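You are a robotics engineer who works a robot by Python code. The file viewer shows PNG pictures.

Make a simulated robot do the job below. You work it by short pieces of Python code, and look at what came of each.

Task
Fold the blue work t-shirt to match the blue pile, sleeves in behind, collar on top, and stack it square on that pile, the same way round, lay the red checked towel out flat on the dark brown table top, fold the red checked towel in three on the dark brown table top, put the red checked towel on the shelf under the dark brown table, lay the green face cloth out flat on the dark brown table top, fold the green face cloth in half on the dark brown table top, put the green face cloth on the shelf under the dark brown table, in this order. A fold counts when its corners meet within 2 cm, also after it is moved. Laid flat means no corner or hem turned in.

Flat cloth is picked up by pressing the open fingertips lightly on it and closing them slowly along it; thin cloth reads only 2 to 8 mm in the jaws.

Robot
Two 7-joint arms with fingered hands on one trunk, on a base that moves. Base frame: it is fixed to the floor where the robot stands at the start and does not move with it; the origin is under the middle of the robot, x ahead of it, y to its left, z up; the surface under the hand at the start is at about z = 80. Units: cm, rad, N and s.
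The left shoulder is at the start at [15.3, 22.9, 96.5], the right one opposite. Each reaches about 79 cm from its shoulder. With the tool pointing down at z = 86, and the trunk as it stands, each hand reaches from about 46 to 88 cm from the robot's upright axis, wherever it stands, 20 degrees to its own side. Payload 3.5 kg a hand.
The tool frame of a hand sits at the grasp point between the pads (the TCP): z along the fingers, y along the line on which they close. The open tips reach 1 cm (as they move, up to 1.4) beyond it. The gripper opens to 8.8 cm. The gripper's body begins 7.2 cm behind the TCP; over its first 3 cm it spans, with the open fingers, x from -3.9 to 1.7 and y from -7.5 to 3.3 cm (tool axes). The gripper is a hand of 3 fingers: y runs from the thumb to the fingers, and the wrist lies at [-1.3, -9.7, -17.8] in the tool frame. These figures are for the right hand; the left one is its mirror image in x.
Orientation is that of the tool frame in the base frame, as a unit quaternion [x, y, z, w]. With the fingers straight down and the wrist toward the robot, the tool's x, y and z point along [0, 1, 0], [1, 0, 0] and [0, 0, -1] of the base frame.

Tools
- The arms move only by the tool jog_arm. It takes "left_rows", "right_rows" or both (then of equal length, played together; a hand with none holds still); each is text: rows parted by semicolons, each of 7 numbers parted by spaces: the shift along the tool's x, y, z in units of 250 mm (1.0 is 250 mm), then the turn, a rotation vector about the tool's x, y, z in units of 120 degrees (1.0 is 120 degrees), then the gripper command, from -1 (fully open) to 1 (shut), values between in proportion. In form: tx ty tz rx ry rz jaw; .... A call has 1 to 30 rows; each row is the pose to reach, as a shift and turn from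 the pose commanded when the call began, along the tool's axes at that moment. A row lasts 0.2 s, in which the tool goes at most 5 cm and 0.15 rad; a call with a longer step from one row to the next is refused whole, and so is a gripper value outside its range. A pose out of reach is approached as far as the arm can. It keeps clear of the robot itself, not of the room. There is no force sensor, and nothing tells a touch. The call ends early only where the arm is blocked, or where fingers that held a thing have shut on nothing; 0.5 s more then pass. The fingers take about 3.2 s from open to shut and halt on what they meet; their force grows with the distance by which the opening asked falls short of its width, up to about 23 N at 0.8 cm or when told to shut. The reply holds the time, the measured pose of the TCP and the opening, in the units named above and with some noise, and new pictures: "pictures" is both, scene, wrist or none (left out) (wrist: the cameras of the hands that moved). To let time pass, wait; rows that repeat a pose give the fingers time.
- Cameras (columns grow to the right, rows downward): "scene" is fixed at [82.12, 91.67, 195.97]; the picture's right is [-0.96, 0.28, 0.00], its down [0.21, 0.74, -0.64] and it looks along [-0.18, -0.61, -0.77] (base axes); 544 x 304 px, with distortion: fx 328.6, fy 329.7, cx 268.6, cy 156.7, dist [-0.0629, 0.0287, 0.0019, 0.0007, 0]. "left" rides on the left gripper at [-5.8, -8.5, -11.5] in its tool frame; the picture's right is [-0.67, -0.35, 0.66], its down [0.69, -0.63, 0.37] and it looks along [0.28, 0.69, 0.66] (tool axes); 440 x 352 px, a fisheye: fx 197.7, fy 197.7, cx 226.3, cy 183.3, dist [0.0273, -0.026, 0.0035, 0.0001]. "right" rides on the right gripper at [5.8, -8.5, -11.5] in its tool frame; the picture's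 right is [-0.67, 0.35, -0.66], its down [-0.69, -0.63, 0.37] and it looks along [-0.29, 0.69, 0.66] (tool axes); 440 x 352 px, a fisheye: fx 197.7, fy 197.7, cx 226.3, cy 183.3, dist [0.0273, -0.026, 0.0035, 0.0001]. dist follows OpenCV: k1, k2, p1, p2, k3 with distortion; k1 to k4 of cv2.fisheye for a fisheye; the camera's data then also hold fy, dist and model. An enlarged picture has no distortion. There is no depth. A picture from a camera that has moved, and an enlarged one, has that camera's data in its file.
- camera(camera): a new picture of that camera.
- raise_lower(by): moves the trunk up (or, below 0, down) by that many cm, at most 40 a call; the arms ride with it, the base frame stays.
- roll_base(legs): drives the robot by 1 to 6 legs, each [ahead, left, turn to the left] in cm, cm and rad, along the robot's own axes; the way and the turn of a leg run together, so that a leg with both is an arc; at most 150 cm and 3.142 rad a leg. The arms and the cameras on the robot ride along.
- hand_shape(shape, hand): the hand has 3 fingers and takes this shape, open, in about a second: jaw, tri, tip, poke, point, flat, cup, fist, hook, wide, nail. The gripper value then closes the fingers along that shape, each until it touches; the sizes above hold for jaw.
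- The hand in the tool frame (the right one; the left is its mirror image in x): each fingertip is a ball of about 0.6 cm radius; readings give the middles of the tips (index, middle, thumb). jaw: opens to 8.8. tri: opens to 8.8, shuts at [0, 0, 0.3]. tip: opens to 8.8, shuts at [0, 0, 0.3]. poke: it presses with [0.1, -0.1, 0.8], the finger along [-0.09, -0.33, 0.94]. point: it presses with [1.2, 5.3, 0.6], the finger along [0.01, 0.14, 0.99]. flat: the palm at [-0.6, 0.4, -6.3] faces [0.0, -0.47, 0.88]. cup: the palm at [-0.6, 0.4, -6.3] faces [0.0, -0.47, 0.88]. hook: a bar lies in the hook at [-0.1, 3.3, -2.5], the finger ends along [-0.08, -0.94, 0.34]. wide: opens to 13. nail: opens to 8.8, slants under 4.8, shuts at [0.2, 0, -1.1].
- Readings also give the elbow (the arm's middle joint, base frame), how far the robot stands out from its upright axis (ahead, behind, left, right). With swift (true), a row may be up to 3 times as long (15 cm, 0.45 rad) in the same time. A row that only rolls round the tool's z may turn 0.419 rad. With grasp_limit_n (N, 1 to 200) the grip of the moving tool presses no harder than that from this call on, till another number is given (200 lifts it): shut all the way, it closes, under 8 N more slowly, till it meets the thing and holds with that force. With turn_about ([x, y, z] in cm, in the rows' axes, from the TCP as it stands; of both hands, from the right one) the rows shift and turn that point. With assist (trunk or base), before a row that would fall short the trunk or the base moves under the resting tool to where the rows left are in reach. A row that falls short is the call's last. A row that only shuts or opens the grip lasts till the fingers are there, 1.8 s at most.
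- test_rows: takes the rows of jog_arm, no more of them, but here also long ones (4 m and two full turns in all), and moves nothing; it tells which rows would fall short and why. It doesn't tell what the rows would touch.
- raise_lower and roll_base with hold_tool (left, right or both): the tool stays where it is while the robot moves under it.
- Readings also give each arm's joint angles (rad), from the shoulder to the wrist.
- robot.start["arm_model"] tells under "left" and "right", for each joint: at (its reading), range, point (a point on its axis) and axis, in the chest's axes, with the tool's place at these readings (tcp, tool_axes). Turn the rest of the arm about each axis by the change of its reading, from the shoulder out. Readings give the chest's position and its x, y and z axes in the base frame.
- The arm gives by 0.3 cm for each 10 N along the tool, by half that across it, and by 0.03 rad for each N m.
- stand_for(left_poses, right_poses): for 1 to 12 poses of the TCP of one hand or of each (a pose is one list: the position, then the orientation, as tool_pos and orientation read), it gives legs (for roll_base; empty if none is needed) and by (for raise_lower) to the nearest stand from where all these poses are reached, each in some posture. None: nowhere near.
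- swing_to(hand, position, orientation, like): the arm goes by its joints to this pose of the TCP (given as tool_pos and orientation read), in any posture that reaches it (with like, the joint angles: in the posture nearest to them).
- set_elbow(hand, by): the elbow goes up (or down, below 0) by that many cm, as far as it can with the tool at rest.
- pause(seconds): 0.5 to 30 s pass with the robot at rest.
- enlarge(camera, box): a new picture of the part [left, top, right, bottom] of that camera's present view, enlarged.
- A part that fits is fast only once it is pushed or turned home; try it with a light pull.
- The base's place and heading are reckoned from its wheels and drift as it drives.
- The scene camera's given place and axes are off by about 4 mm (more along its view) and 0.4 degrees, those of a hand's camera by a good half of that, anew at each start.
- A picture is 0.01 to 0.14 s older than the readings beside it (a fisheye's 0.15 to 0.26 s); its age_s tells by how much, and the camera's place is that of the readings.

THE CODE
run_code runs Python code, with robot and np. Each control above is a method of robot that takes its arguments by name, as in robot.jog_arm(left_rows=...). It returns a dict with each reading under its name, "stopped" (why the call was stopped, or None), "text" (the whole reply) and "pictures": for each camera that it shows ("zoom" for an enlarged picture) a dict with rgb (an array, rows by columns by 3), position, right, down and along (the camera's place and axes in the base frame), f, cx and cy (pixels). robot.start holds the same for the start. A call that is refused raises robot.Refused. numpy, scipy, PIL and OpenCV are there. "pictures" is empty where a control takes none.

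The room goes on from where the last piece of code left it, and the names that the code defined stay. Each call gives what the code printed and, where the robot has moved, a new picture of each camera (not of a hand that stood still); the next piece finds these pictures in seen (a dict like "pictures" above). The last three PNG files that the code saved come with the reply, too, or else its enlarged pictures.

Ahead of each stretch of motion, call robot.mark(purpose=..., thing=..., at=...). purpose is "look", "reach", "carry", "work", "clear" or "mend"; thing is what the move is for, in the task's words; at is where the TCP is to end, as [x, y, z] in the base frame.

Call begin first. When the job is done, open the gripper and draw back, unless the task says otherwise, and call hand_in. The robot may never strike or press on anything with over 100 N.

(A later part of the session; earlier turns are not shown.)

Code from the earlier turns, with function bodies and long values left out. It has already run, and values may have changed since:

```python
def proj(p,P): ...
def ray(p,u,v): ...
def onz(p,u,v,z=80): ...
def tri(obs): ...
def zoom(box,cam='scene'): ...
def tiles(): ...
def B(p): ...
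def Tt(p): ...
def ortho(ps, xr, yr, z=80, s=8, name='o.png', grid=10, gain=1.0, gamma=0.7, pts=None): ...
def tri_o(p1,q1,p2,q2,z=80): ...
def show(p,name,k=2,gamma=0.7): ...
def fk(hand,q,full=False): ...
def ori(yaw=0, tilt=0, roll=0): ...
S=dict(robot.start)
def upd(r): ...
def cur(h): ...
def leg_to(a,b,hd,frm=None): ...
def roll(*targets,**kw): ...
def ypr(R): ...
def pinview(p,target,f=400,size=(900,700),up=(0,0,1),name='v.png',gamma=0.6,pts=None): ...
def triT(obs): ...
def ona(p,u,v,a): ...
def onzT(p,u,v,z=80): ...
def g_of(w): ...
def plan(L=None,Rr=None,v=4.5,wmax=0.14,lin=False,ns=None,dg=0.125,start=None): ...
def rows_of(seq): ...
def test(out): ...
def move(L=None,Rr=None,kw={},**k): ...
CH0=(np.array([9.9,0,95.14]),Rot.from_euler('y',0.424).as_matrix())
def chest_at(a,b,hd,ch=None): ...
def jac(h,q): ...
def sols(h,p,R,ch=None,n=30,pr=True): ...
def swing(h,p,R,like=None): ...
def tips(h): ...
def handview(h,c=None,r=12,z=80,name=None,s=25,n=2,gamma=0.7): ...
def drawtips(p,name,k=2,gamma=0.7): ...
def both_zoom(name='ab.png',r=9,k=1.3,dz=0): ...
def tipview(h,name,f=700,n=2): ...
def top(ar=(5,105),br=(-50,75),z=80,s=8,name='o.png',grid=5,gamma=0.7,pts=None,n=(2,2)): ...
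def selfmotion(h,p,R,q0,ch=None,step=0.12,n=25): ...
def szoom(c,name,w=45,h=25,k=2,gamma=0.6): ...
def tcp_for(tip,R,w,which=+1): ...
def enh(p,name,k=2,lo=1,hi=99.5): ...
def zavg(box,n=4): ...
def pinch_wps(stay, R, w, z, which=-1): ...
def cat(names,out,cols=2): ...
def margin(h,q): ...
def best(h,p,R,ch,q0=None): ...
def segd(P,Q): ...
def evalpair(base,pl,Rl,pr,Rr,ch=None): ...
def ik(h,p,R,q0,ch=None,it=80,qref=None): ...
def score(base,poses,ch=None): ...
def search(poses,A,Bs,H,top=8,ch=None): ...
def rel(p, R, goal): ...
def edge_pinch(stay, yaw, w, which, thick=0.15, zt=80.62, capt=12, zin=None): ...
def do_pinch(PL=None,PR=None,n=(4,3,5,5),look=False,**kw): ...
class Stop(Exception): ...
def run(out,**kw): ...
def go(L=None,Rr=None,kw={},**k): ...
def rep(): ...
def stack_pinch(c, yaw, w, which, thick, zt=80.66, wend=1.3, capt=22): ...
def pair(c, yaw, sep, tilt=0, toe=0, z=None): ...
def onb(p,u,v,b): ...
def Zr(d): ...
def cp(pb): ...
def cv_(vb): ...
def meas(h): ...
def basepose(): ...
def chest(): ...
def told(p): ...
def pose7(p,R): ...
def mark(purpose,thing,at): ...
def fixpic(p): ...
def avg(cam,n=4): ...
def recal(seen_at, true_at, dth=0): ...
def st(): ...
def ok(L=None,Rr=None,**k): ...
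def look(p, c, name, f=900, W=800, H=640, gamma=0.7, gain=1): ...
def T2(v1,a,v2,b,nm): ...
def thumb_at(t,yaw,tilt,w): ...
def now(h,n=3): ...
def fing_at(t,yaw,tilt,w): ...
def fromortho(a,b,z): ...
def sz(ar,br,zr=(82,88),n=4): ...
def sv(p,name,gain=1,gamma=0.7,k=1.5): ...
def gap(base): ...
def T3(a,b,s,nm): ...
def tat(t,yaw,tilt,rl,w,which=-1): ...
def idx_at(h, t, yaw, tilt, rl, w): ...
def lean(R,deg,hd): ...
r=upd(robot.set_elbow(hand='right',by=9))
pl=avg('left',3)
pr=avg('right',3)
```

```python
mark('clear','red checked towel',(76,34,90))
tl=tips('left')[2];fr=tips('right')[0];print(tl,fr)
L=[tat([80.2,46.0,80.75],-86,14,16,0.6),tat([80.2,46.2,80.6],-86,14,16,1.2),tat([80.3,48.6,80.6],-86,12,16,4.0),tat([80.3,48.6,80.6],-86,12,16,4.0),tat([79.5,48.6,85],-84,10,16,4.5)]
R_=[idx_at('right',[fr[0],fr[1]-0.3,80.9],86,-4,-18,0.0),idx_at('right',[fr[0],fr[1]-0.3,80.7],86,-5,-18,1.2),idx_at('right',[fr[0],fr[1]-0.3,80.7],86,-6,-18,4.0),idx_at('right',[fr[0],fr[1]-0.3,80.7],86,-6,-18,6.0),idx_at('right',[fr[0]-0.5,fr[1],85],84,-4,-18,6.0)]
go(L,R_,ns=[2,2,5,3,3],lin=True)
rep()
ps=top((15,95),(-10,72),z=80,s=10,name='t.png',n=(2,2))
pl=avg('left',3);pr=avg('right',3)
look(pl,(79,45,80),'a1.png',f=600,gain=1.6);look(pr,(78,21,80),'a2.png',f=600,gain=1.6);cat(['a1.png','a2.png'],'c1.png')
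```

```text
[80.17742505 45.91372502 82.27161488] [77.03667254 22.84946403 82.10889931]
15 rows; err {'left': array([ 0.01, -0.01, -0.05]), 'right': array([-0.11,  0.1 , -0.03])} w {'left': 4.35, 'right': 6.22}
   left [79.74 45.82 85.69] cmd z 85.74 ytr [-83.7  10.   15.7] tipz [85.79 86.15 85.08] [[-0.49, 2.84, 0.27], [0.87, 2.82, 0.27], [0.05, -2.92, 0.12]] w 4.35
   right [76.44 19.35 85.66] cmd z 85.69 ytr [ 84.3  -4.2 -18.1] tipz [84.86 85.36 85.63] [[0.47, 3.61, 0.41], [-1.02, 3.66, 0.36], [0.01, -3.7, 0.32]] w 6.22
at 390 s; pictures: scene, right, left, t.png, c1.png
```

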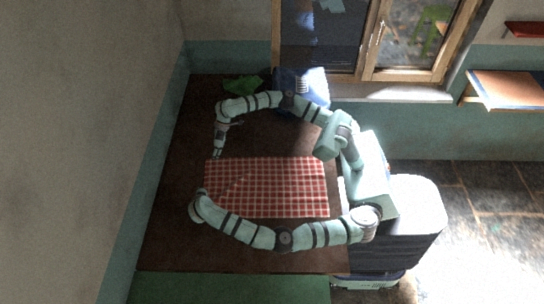

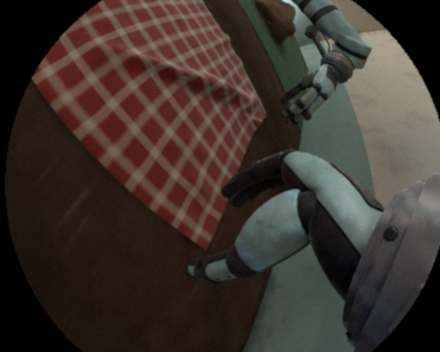

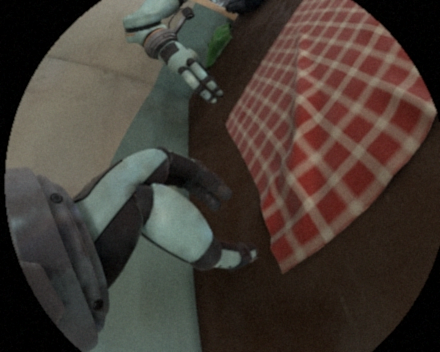

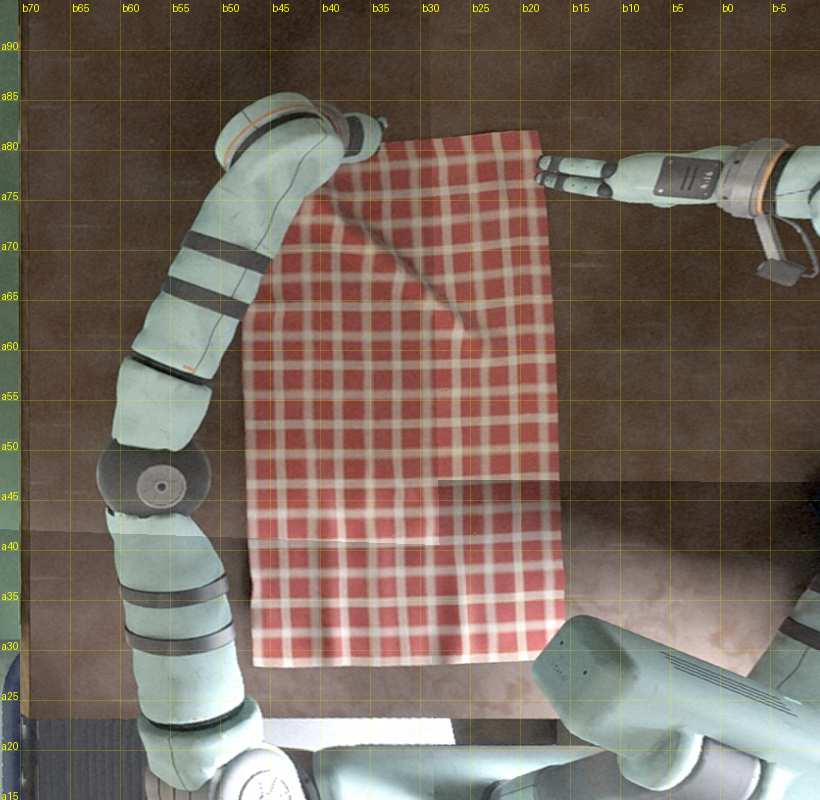

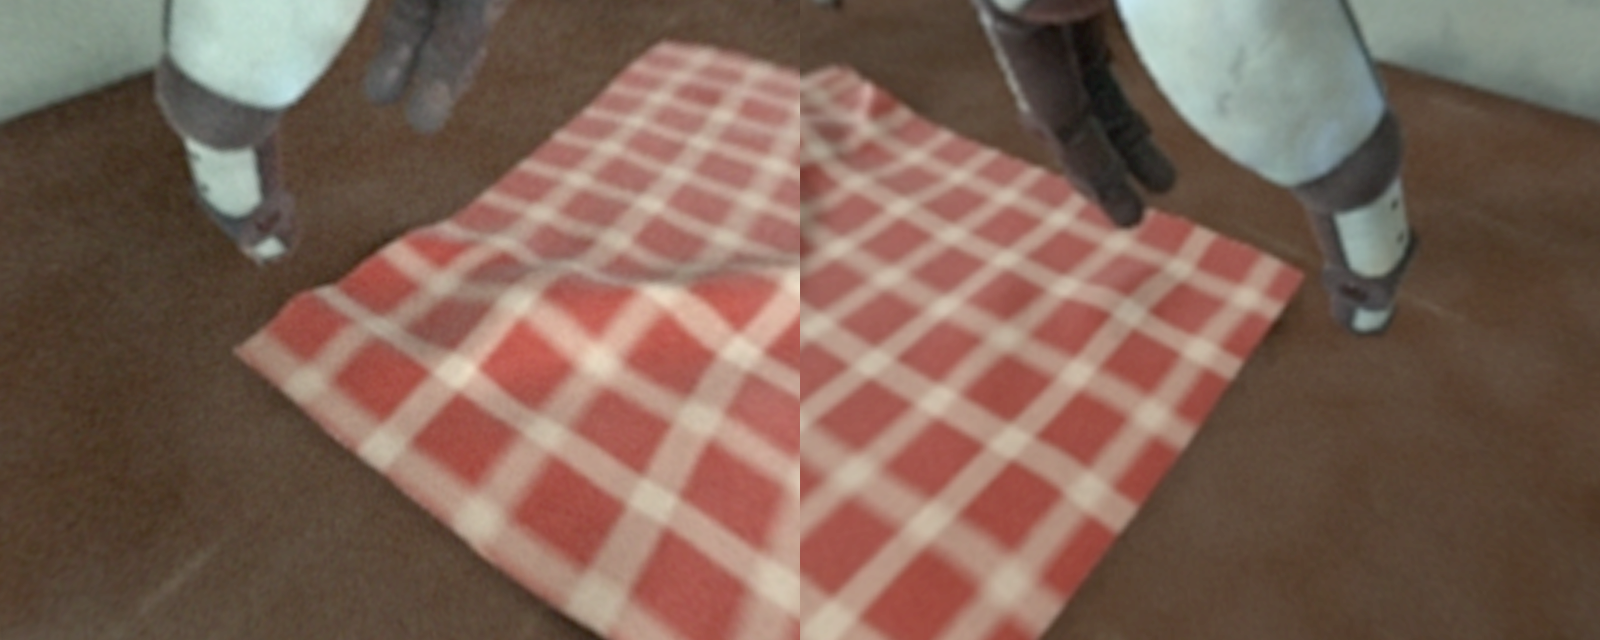

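```python
ortho(pl,(55,88),(14,52),z=80.15,s=20,name='a1.png',grid=2,gain=1.5);ortho(pr,(55,88),(14,52),z=80.15,s=20,name='a2.png',grid=2,gain=1.5);cat(['a1.png','a2.png'],'c1.png')
p=sz((55,88),(14,52),(80,82),3);ortho(p,(55,88),(14,52),z=80.15,s=20,name='t.png',grid=2,gain=1.2)
```

```text
at 390 s; pictures: c1.png, t.png
```

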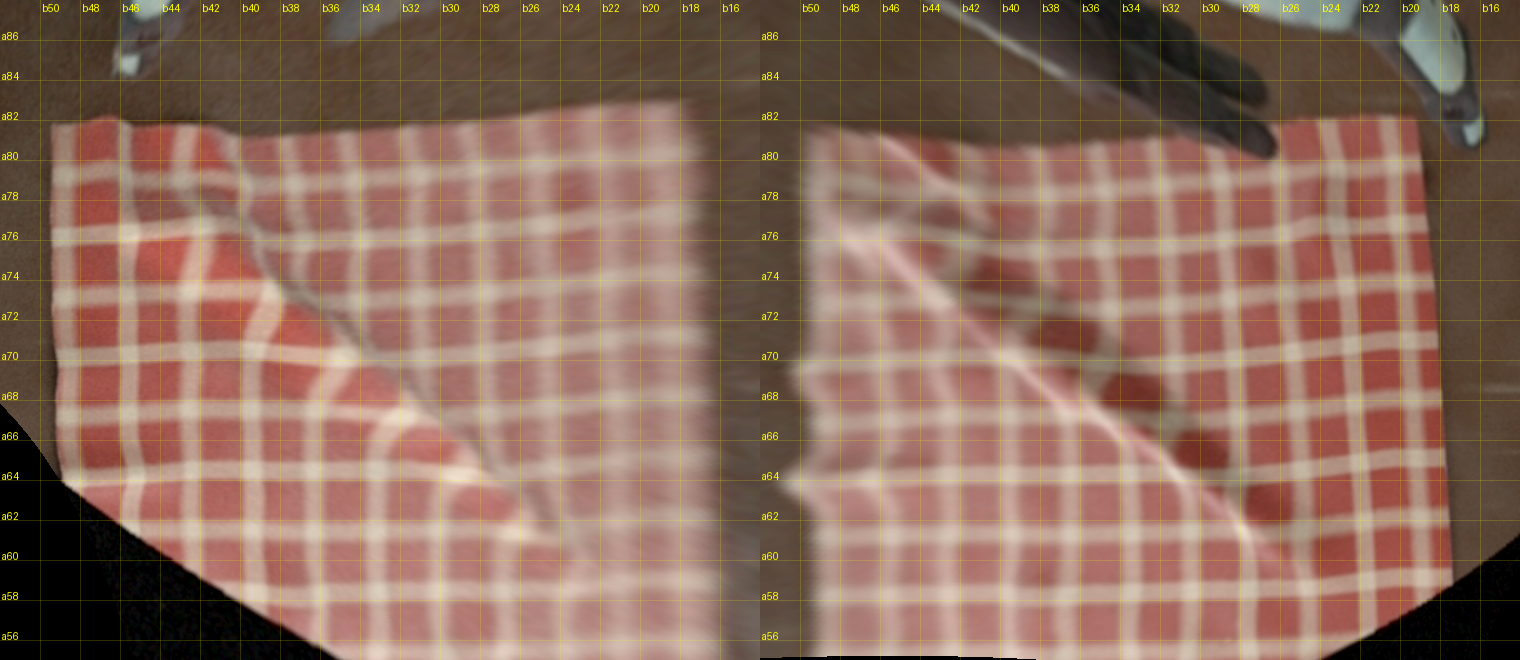

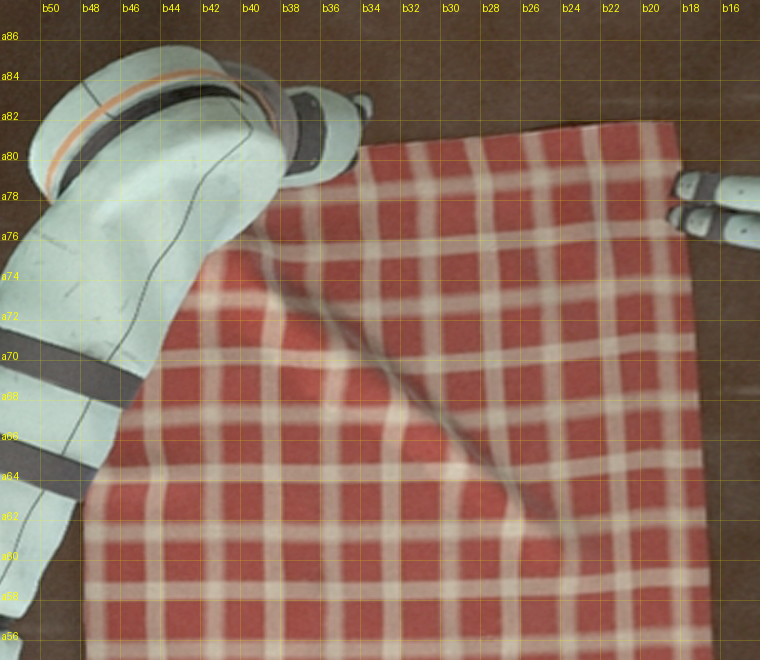

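```python
recal((82.3,19.4),(82.0,18.4))
print(basepose())
bp=basepose();CH1=(chest()[0]-[bp[0],bp[1],0],Zr(-bp[2])@chest()[1])
print(CH0[0],CH1[0])
for ch in (CH1,CH0):
  for d,z,t in [(81,81,0),(64,93,0),(48,81.5,0),(46,81.5,0),(48,81.5,-10)]:
    evalpair((0,32,0),np.array([d,45.8,z]),ori(-5,t),np.array([d,18.2,z]),ori(5,t),ch=ch)
```

```text
[-0.17014334 32.02380758  0.12032543]
[ 9.9   0.   95.14] [12.58224699  0.13251669 89.9       ]
(0, 32, 0) L e0.0 m0.90 [ 2.1  0.8 -1.1  1.   1.6 -1.5  1. ] [48. 63. 93.] | R e0.0 m0.91 [ 2.1  0.8 -1.1  1.   1.6 -1.5  1. ] [48.  1. 93.] d28
(0, 32, 0) L e0.0 m0.64 [ 2.3  1.2 -1.2  1.8  2.  -1.9  1.6] [ 41.  72. 101.] | R e0.0 m0.65 [ 2.3  1.2 -1.2  1.8  2.  -1.9  1.6] [ 41.  -8. 101.] d28
(0, 32, 0) L e0.0 m0.00 [ 1.8  1.2 -0.7  2.5  2.2 -2.4  2.4] [42. 75. 90.] | R e0.0 m0.00 [ 1.6  1.1 -0.5  2.5  2.3 -2.6  2.5] [ 42. -10.  87.] d28
(0, 32, 0) L e1.5 m0.00 [ 1.7  1.  -0.5  2.5  2.6 -2.9  2.8] [44. 72. 87.] | R e1.7 m0.00 [ 1.7  1.  -0.5  2.5  2.6 -2.9  2.8] [43. -8. 87.] d28
(0, 32, 0) L e0.0 m0.11 [ 2.3  1.4 -1.3  2.4  2.1 -1.8  2. ] [ 38.  76. 100.] | R e0.0 m0.10 [ 2.3  1.4 -1.3  2.4  2.1 -1.8  2. ] [ 38. -12. 100.] d28
(0, 32, 0) L e0.0 m0.78 [ 1.9  0.7 -1.2  0.8  1.6 -1.3  0.9] [46. 60. 96.] | R e0.0 m0.79 [ 1.9  0.7 -1.2  0.8  1.6 -1.3  0.9] [46.  4. 96.] d28
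(0, 32, 0) L e0.0 m0.76 [ 2.1  1.2 -1.2  1.7  1.9 -1.7  1.5] [ 40.  72. 104.] | R e0.0 m0.76 [ 2.1  1.2 -1.2  1.8  1.9 -1.7  1.5] [ 40.  -8. 104.] d28
(0, 32, 0) L e0.0 m0.02 [ 1.9  1.3 -1.3  2.5  1.7 -1.8  2.1] [ 37.  77. 101.] | R e0.0 m0.01 [ 1.9  1.3 -1.3  2.5  1.7 -1.8  2.1] [ 36. -12. 102.] d28
(0, 32, 0) L e0.7 m0.00 [ 1.3  0.9 -0.5  2.5  2.3 -2.9  2.6] [39. 72. 85.] | R e0.8 m0.00 [ 1.3  0.9 -0.5  2.5  2.3 -2.9  2.6] [39. -8. 84.] d28
(0, 32, 0) L e0.0 m0.14 [ 2.   1.3 -1.3  2.4  1.9 -1.7  2. ] [ 37.  76. 103.] | R e0.0 m0.14 [ 2.   1.3 -1.3  2.4  1.9 -1.7  2. ] [ 37. -12. 103.] d28
at 390 s; pictures: none, as the robot has not moved
```

```python
mark('work','red checked towel',(78,33,81))
roll((-4,32.2,0))
L=[((77,48,87),lean(ori(-45),10,0),4.0),((78,48,86),ori(-8),4.0),((78,48,86),ori(-8),4.0),((78,48,86),ori(-8),4.0),((78,47.5,86),ori(-5),4.0)]
R_=[((74.5,26,86.5),lean(ori(50),8,0),4.0),idx_at('right',[78.3,33.5,82.5],15,-6,0,3.8),idx_at('right',[78.5,33.8,80.7],12,-6,0,3.8),idx_at('right',[79.8,32.8,80.7],12,-6,0,3.8),((78.5,30,83.5),ori(8,-3),3.8)]
L.append(((79.3,46.3,85.5),ori(-3),4.0));R_.append(((79.3,19.3,85.5),ori(3),4.0))
go(L,R_,ns=[5,5,2,2,2,3])
rep()
ps=top((15,95),(-10,72),z=80,s=10,name='t.png',n=(2,2))
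pl=avg('left',3);pr=avg('right',3)
ortho(pl,(58,88),(22,52),z=80.15,s=25,name='a1.png',grid=2,gain=1.5,pts=tips('left'));ortho(pr,(58,88),(12,42),z=80.15,s=25,name='a2.png',grid=2,gain=1.5,pts=tips('right'));cat(['a1.png','a2.png'],'c1.png')
for h in('left','right'): print(h,Tt(cp(S[h+'_elbow'])).round(1))
```

```text
roll [[-3.83, 0.18, -0.0021]] stopped None base [-3.8 32.4  0. ]
19 right hand would fall short: row 13, 14, 15, 16 (row 13: the arm is stretched; short by 0.5 cm and 0.0 rad; another posture of the arm reaches the last pose; with assist the robot looks for a place from which the rows are in reach)
left fingertips at the last pose, as now bent (base frame): [[93.5, 23.0, 85.3], [94.0, 24.3, 85.3], [88.2, 25.2, 85.4]]
right fingertips at the last pose, as now bent (base frame): [[87.6, -2.0, 85.2], [87.3, -3.5, 85.2], [80.4, -1.0, 85.3]]
Traceback (most recent call last):
  File "code171", line 6, in <module>
    go(L,R_,ns=[5,5,2,2,2,3])
    ~~^^^^^^^^^^^^^^^^^^^^^^^
  File "code45", line 22, in go
    if 'short' in r['text']: print(N,r['text']);raise Stop()
                                                ^^^^^^^^^^^^
Stop
at 391 s; pictures: scene, right, left
```

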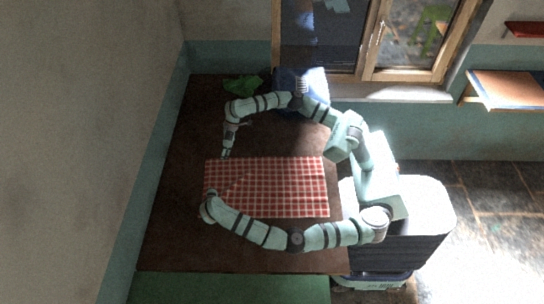

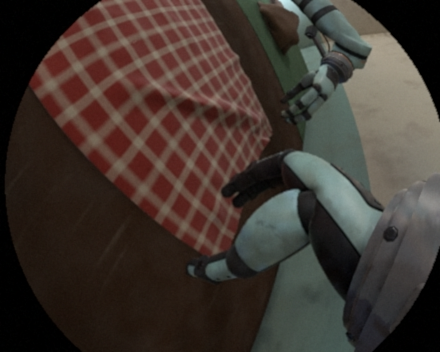

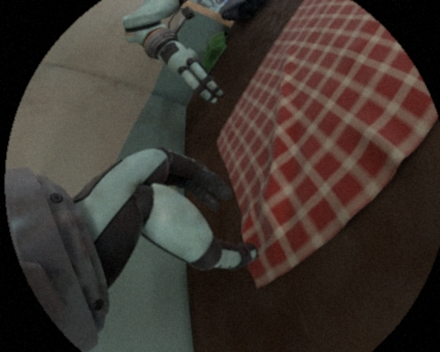

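```python
R_=[((74.5,26,86.5),lean(ori(50),10,0),4.0),tat([77.6,32.5,82.5],20,18,0,3.8),tat([77.8,33,80.7],18,20,0,3.8),tat([79.1,32,80.7],18,20,0,3.8),((80,29.5,84),ori(10,14),3.8),((79.3,19.3,85.5),ori(3),4.0)]
go(L,R_,ns=[5,5,2,2,2,3])
rep()
ps=top((15,95),(-10,72),z=80,s=10,name='t.png',n=(2,2))
pl=avg('left',3);pr=avg('right',3)
ortho(pl,(58,88),(22,52),z=80.15,s=25,name='a1.png',grid=2,gain=1.5,pts=tips('left'));ortho(pr,(58,88),(12,42),z=80.15,s=25,name='a2.png',grid=2,gain=1.5,pts=tips('right'));cat(['a1.png','a2.png'],'c1.png')
for h in('left','right'): print(h,Tt(cp(S[h+'_elbow'])).round(1))
```

```text
19 rows; err {'left': array([-0.04,  0.05,  0.07]), 'right': array([-0.  ,  0.01,  0.06])} w {'left': 3.98, 'right': 3.94}
   left [79.26 46.35 85.57] cmd z 85.50 ytr [-3.2  0.1  0.1] tipz [85.23 85.31 85.38] [[-0.55, 2.54, 0.34], [0.91, 2.64, 0.26], [0.0, -2.63, 0.19]] w 3.98
   right [79.3  19.31 85.56] cmd z 85.50 ytr [3.  0.1 0.2] tipz [85.26 85.2  85.38] [[0.52, 2.51, 0.31], [-0.92, 2.67, 0.36], [-0.03, -2.7, 0.17]] w 3.94
left [42.9 59.4 98.7]
right [ 42.2   7.1 101.5]
at 396 s; pictures: scene, right, left, t.png, c1.png
```

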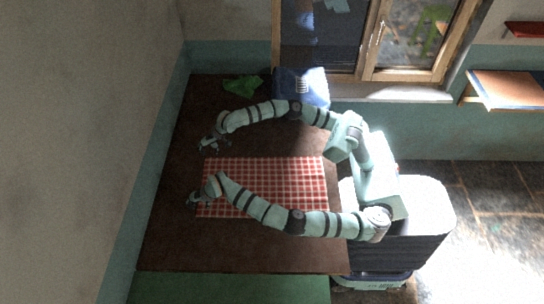

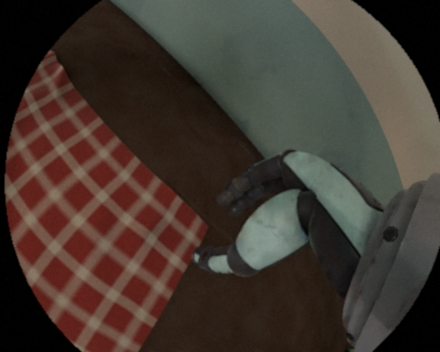

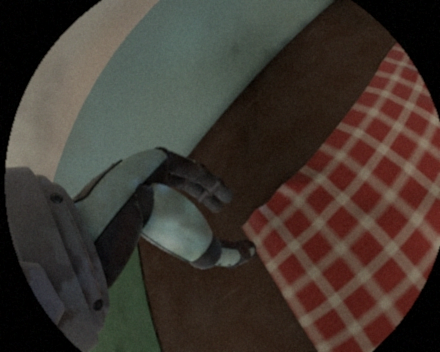

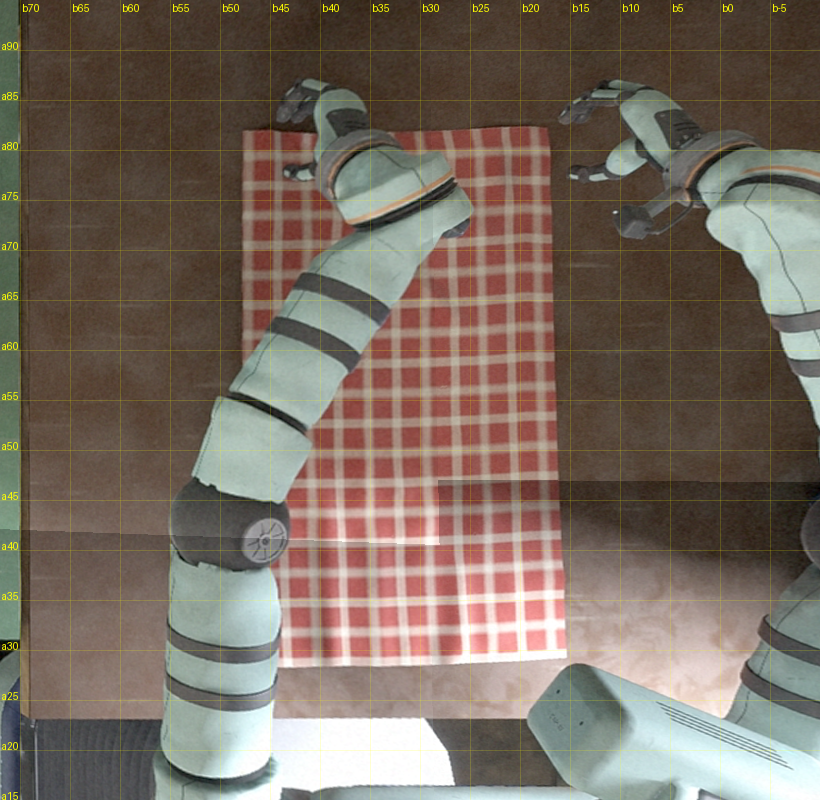

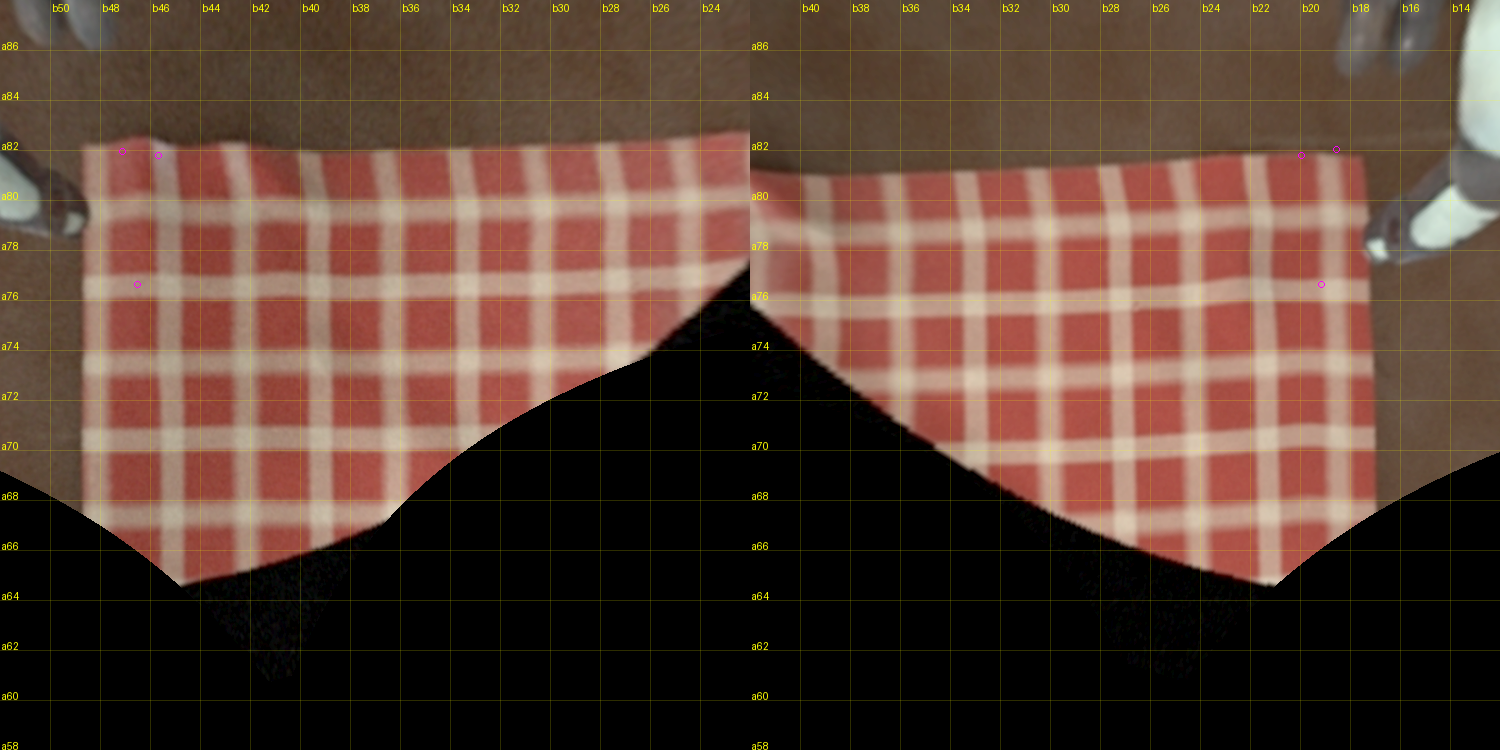

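```python
mark('reach','red checked towel',(78.5,32.5,81))
def sweep(t,yaw,w,which=-1,z=80.66,t0=-1,t1=-3):
    # the tip 'which' (-1 thumb, +1 fingers) rests on the cloth at t; the other one sweeps in along the table
    s=-which
    return [tat([*t,z],yaw,s*t0,0,w,which),tat([*t,z],yaw,s*(t0+t1)/2,0,w/2,which),tat([*t,z+0.03],yaw,s*t1,0,0,which)]
L=sweep((77.9,45.7),0,4.0);R_=sweep((78.1,19.2),0,4.0)
go(L,R_,ns=[4,5,5],lin=True,kw=dict(grasp_limit_n=10))
rep()
def both_tips(f=900,gain=1.6):
    global pl,pr
    pl=avg('left',2);pr=avg('right',2)
    look(pl,meas('left')[0],'a1.png',f=f,gain=gain,H=560);look(pr,meas('right')[0],'a2.png',f=f,gain=gain,H=560);cat(['a1.png','a2.png'],'c1.png')
    look(pr,meas('left')[0],'a1.png',f=2.2*f,gain=gain,H=480);look(pl,meas('right')[0],'a2.png',f=2.2*f,gain=gain,H=480);cat(['a1.png','a2.png'],'c2.png')
both_tips()
```

```text
14 rows; err {'left': array([-0.03, -0.05,  0.08]), 'right': array([-0.06,  0.  ,  0.17])} w {'left': 1.05, 'right': 0.61}
   left [78.5  45.65 80.99] cmd z 80.91 ytr [-0.2 -3.  -0.2] tipz [80.81 80.78 81.01] [[-0.49, 0.72, 0.14], [0.96, 0.79, 0.17], [-0.12, -0.52, 0.01]] w 1.05
   right [78.67 19.2  81.08] cmd z 80.91 ytr [ 0.2 -2.8  0.3] tipz [80.74 80.84 80.92] [[0.54, 0.79, 0.3], [-0.93, 0.66, 0.2], [0.08, -0.37, 0.18]] w 0.61
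at 400 s; pictures: scene, right, left, c1.png, c2.png
```

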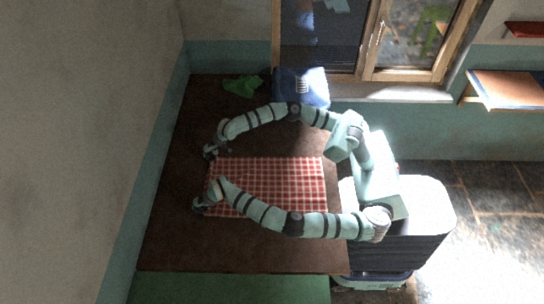

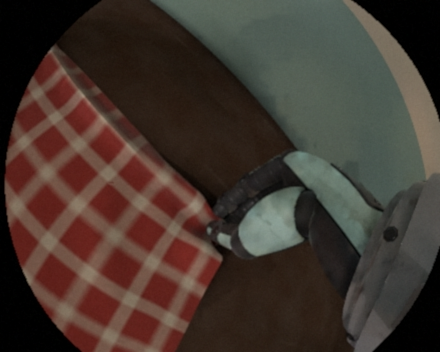

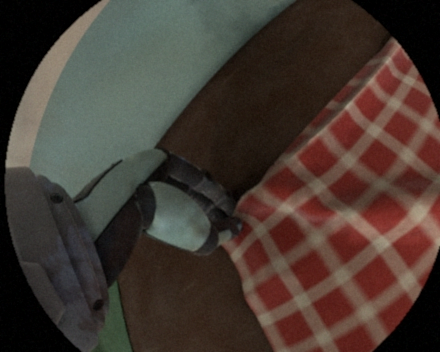

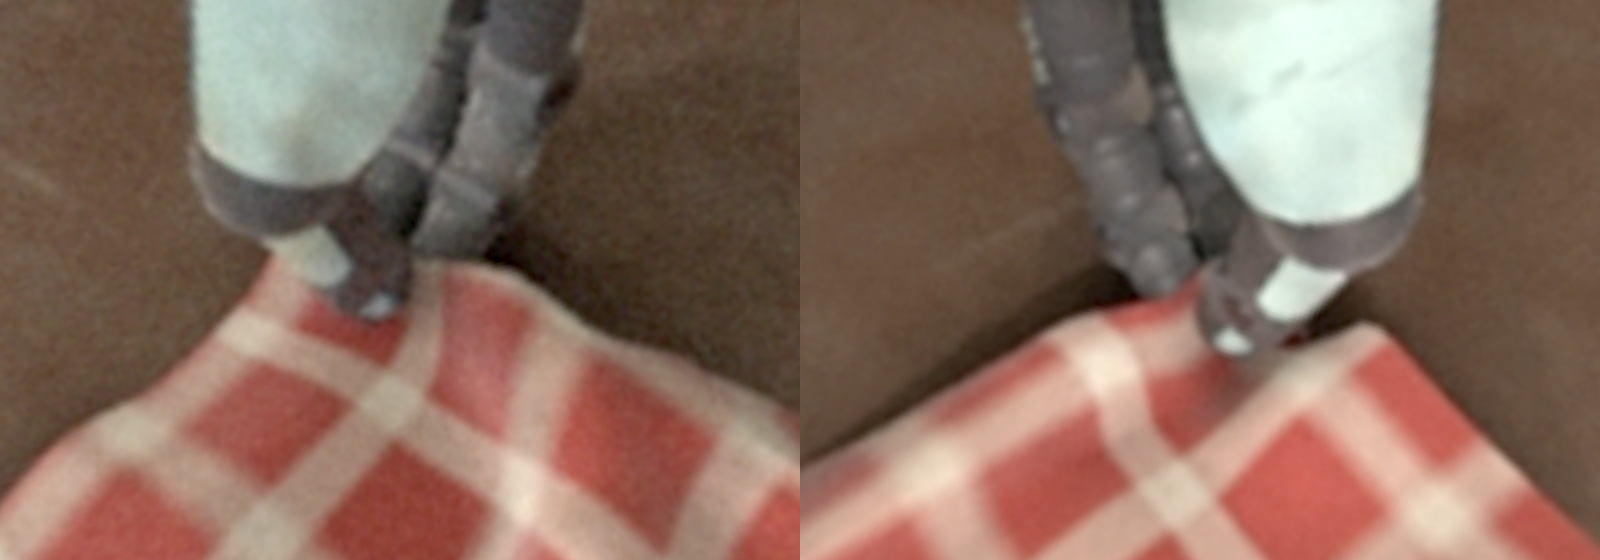

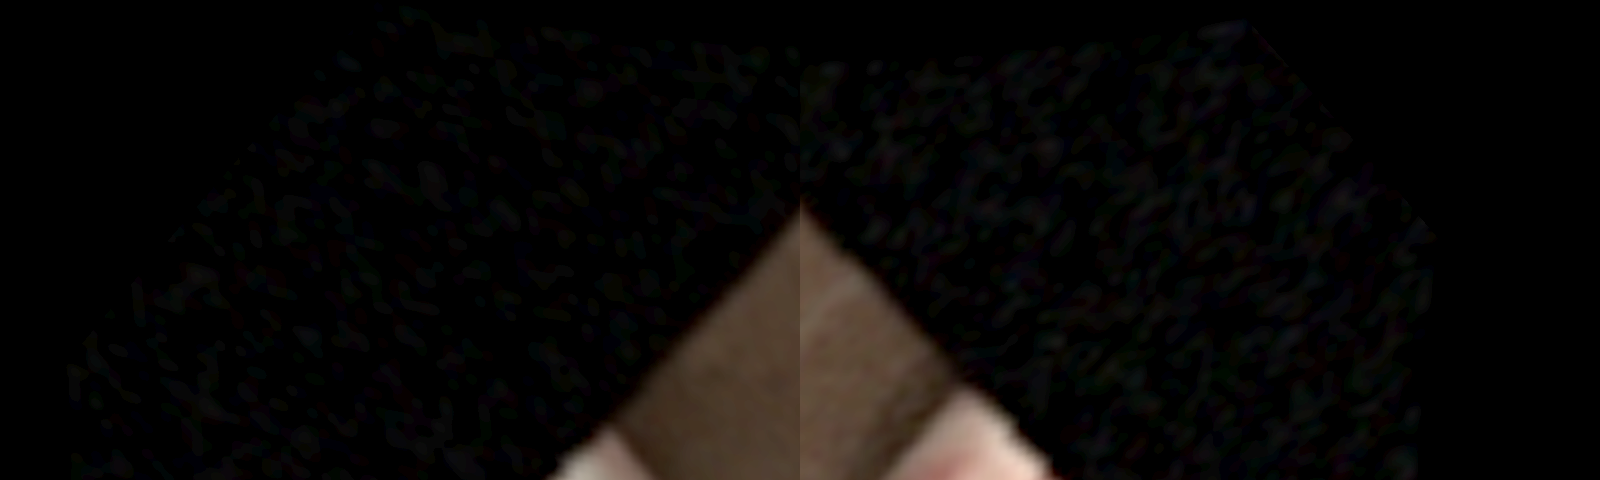

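```python
mark('work','red checked towel',(49,32,82))
go([((76.5,45.7,85),ori(0,0),None)],[((76.7,19.2,85),ori(0,0),None)],v=1.6)
rep()
def both_tips(f=900,gain=1.6,dz=0):
    global pl,pr
    pl=avg('left',2);pr=avg('right',2)
    look(pl,meas('left')[0]+[0,0,dz],'a1.png',f=f,gain=gain,H=560);look(pr,meas('right')[0]+[0,0,dz],'a2.png',f=f,gain=gain,H=560);cat(['a1.png','a2.png'],'c1.png')
both_tips(600)
p=sz((68,88),(12,52),(80,86),2);drawtips(p,'z.png',2,0.6)
ps=top((15,95),(-10,72),z=80,s=10,name='t.png',n=(2,2))
```

```text
3 rows; err {'left': array([-0.14,  0.  , -0.02]), 'right': array([-0.13, -0.  ,  0.05])} w {'left': 0.68, 'right': 0.51}
   left [76.36 45.7  84.98] cmd z 85.00 ytr [-0.2 -0.   0. ] tipz [84.63 84.78 84.85] [[-0.58, 0.69, 0.35], [0.92, 0.71, 0.2], [-0.13, -0.52, 0.13]] w 0.68
   right [76.57 19.2  85.05] cmd z 85.00 ytr [ 0.2 -0.   0.3] tipz [84.75 84.86 84.87] [[0.54, 0.79, 0.3], [-0.98, 0.47, 0.18], [0.08, -0.37, 0.18]] w 0.51
at 401 s; pictures: scene, right, left, c1.png, z.png, t.png
```

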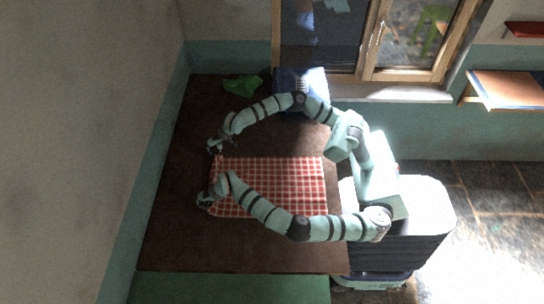

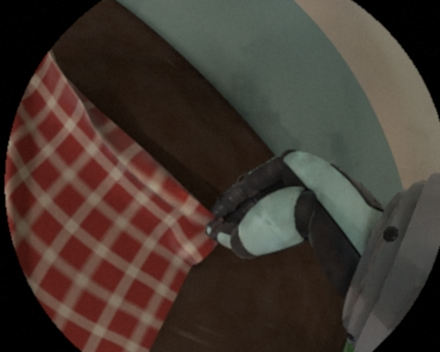

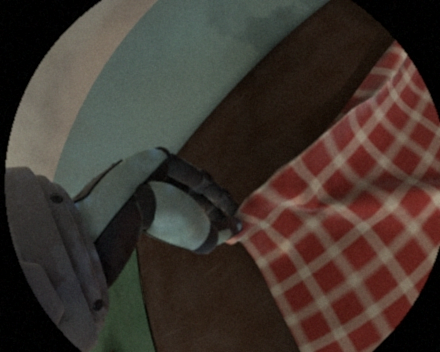

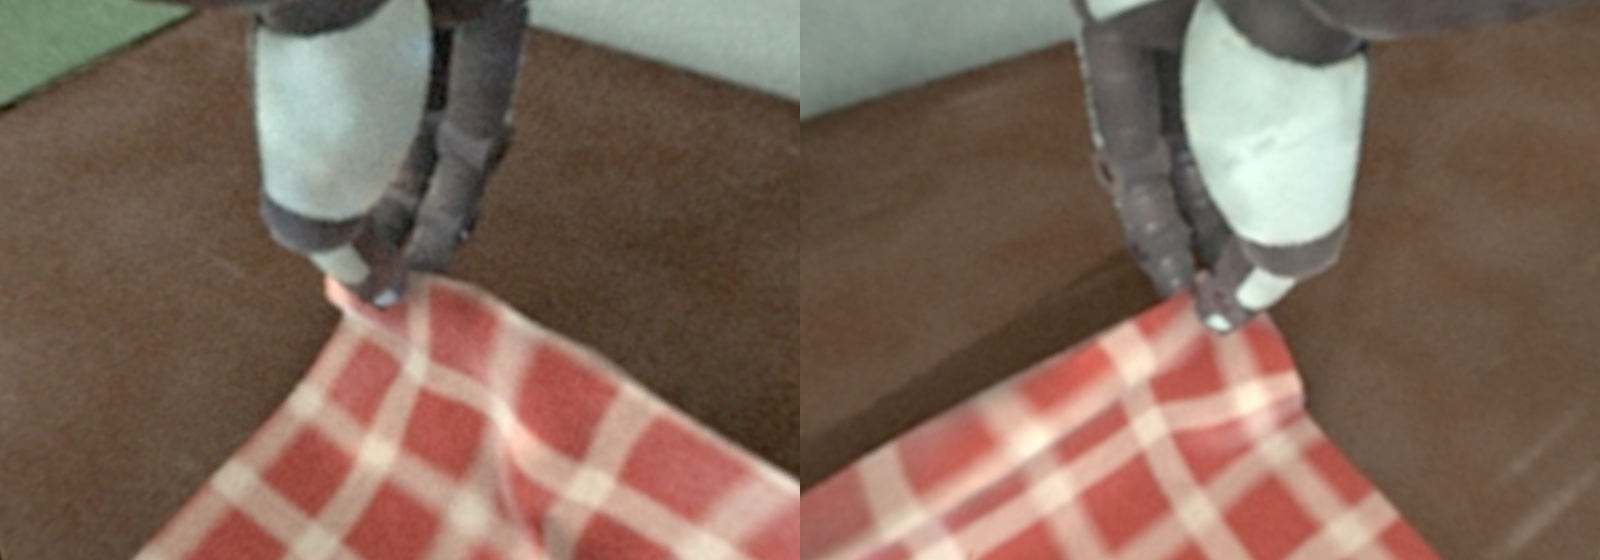

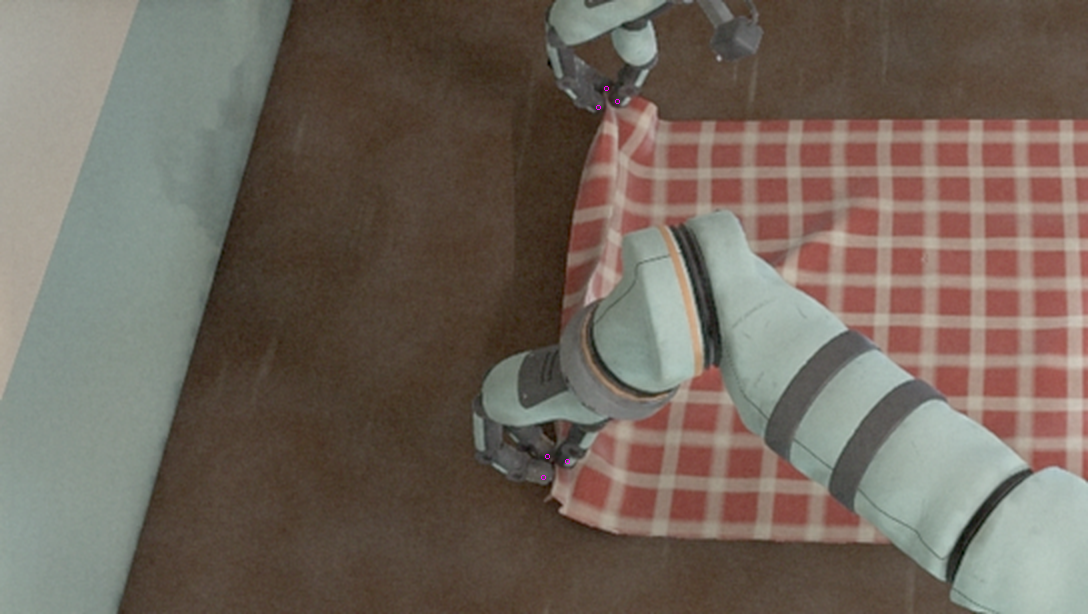

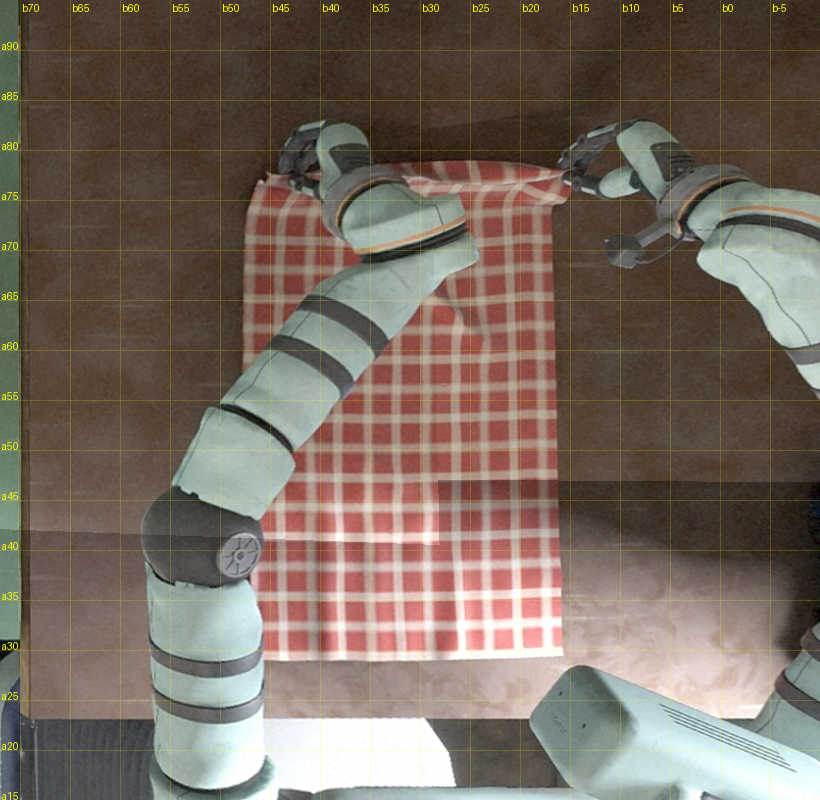

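```python
def arc(pts,b0,b1,yaw=0):
    n=len(pts);return [((a,b0+(b1-b0)*(i+1)/n,z),ori(yaw,t),None) for i,(a,z,t) in enumerate(pts)]
pts=[(71.5,89,0),(64.5,91,0),(57,88,0),(52.5,84.2,0),(51.5,82.6,0)]
go(arc(pts,45.8,45.2),arc(pts,19.1,18.3),v=[3,3.2,3.2,2.6,1.6])
rep()
for h in('left','right'): print(h,Tt(cp(S[h+'_elbow'])).round(1))
both_tips(500)
p=sz((42,70),(12,52),(80,84),2);drawtips(p,'z.png',2,0.6)
ps=top((15,95),(-10,72),z=80,s=10,name='t.png',n=(2,2))
```

```text
11 rows; err {'left': array([-0.04, -0.04,  0.05]), 'right': array([ 0.01, -0.04,  0.1 ])} w {'left': 0.68, 'right': 0.51}
   left [51.46 45.16 82.65] cmd z 82.60 ytr [-0.2 -0.   0.2] tipz [82.38 82.5  82.53] [[-0.51, 0.7, 0.27], [0.9, 0.61, 0.15], [-0.12, -0.32, 0.12]] w 0.68
   right [51.51 18.26 82.7 ] cmd z 82.60 ytr [ 0.2 -0.   0.3] tipz [82.4  82.51 82.52] [[0.54, 0.79, 0.3], [-0.98, 0.47, 0.18], [0.08, -0.37, 0.18]] w 0.51
left [ 33.3  73.8 105.1]
right [ 32.2 -10.1 105. ]
at 404 s; pictures: scene, right, left, c1.png, z.png, t.png
```

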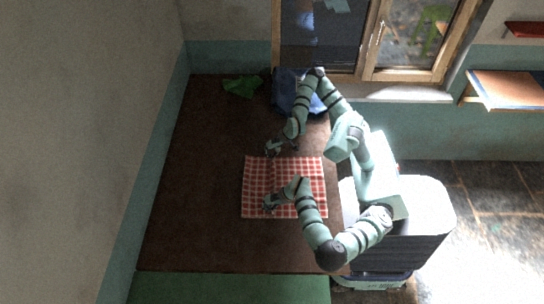

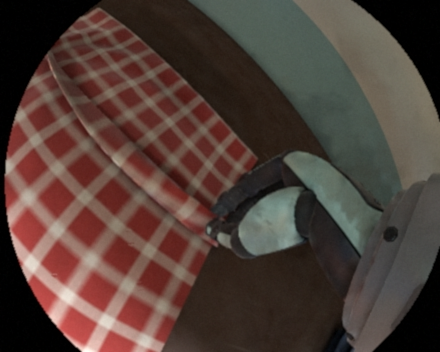

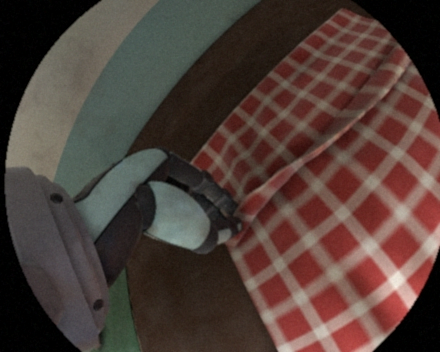

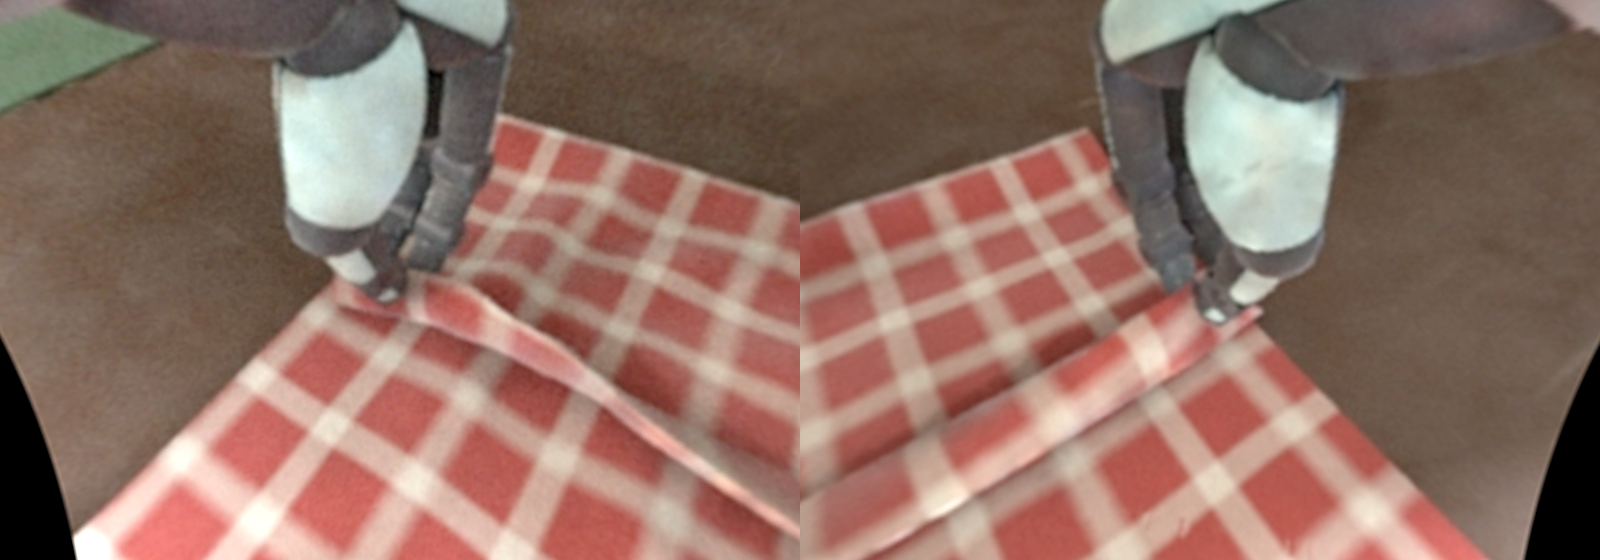

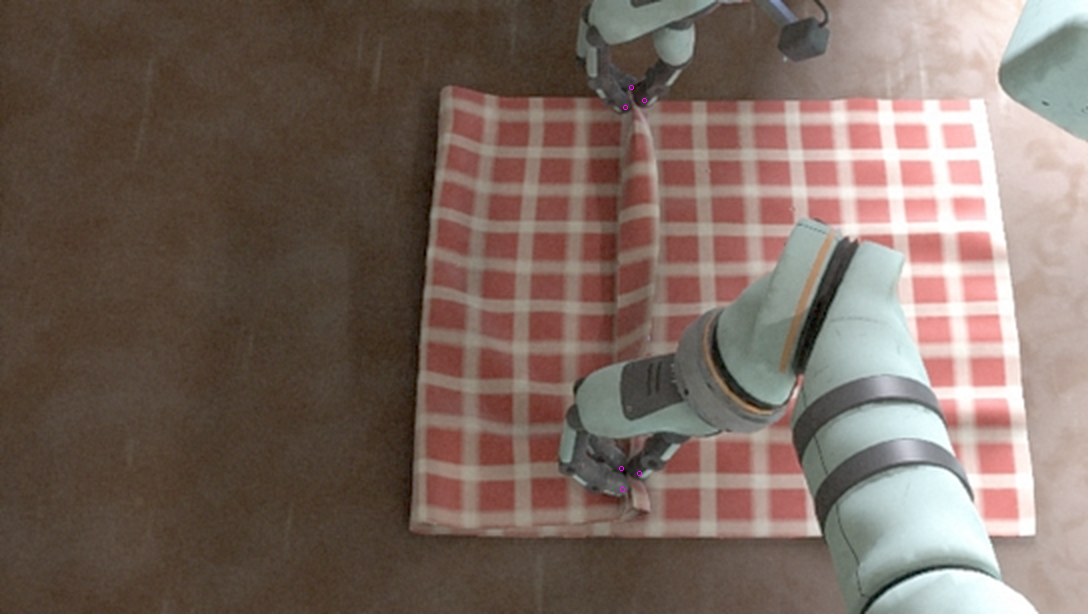

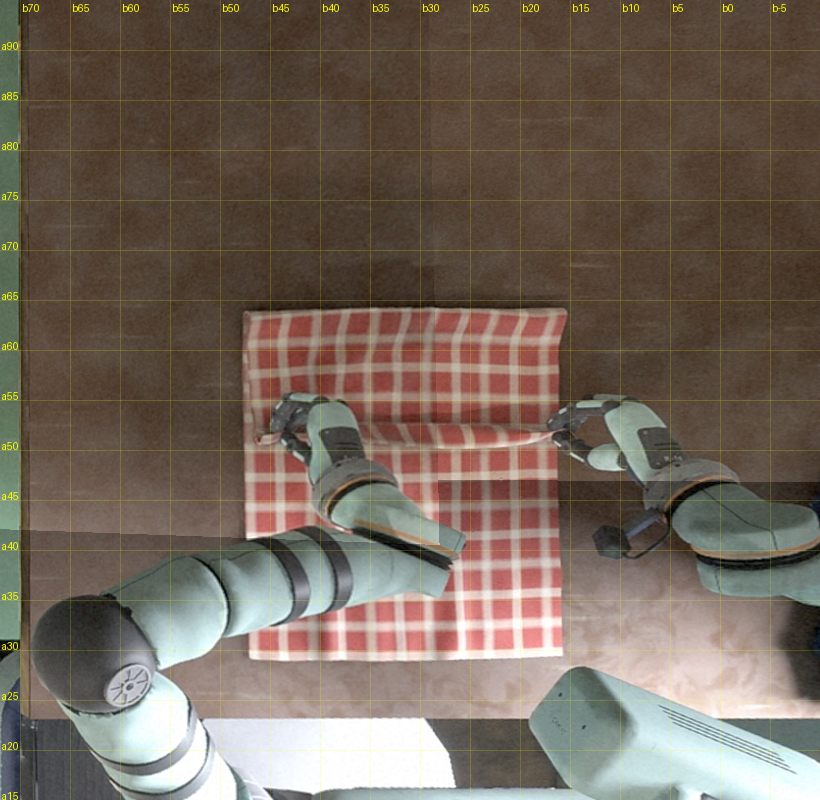

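```python
mark('clear','red checked towel',(50,32,86))
go([((50.6,45.2,82.9),ori(0,-4),3.0),((50.3,45.2,83.3),ori(0,-4),5.0)],[((50.6,18.3,82.9),ori(0,-4),3.0),((50.3,18.3,83.3),ori(0,-4),5.0)],ns=[5,3],lin=True)
rep()
both_tips(500,dz=-1.5)
p=sz((42,70),(12,52),(80,84),2);drawtips(p,'z.png',2,0.6)
```

```text
8 rows; err {'left': array([-0.03, -0.02,  0.04]), 'right': array([-0.04, -0.03,  0.05])} w {'left': 4.79, 'right': 4.69}
   left [50.27 45.18 83.34] cmd z 83.30 ytr [-0.1 -3.9 -0. ] tipz [82.74 82.84 83.37] [[-0.49, 3.08, 0.39], [1.01, 3.12, 0.29], [-0.03, -3.1, 0.18]] w 4.79
   right [50.26 18.27 83.35] cmd z 83.30 ytr [ 0.2 -4.   0.3] tipz [82.72 82.86 83.33] [[0.44, 2.96, 0.43], [-0.98, 3.13, 0.27], [-0.01, -3.06, 0.23]] w 4.69
at 407 s; pictures: scene, right, left, c1.png, z.png
```

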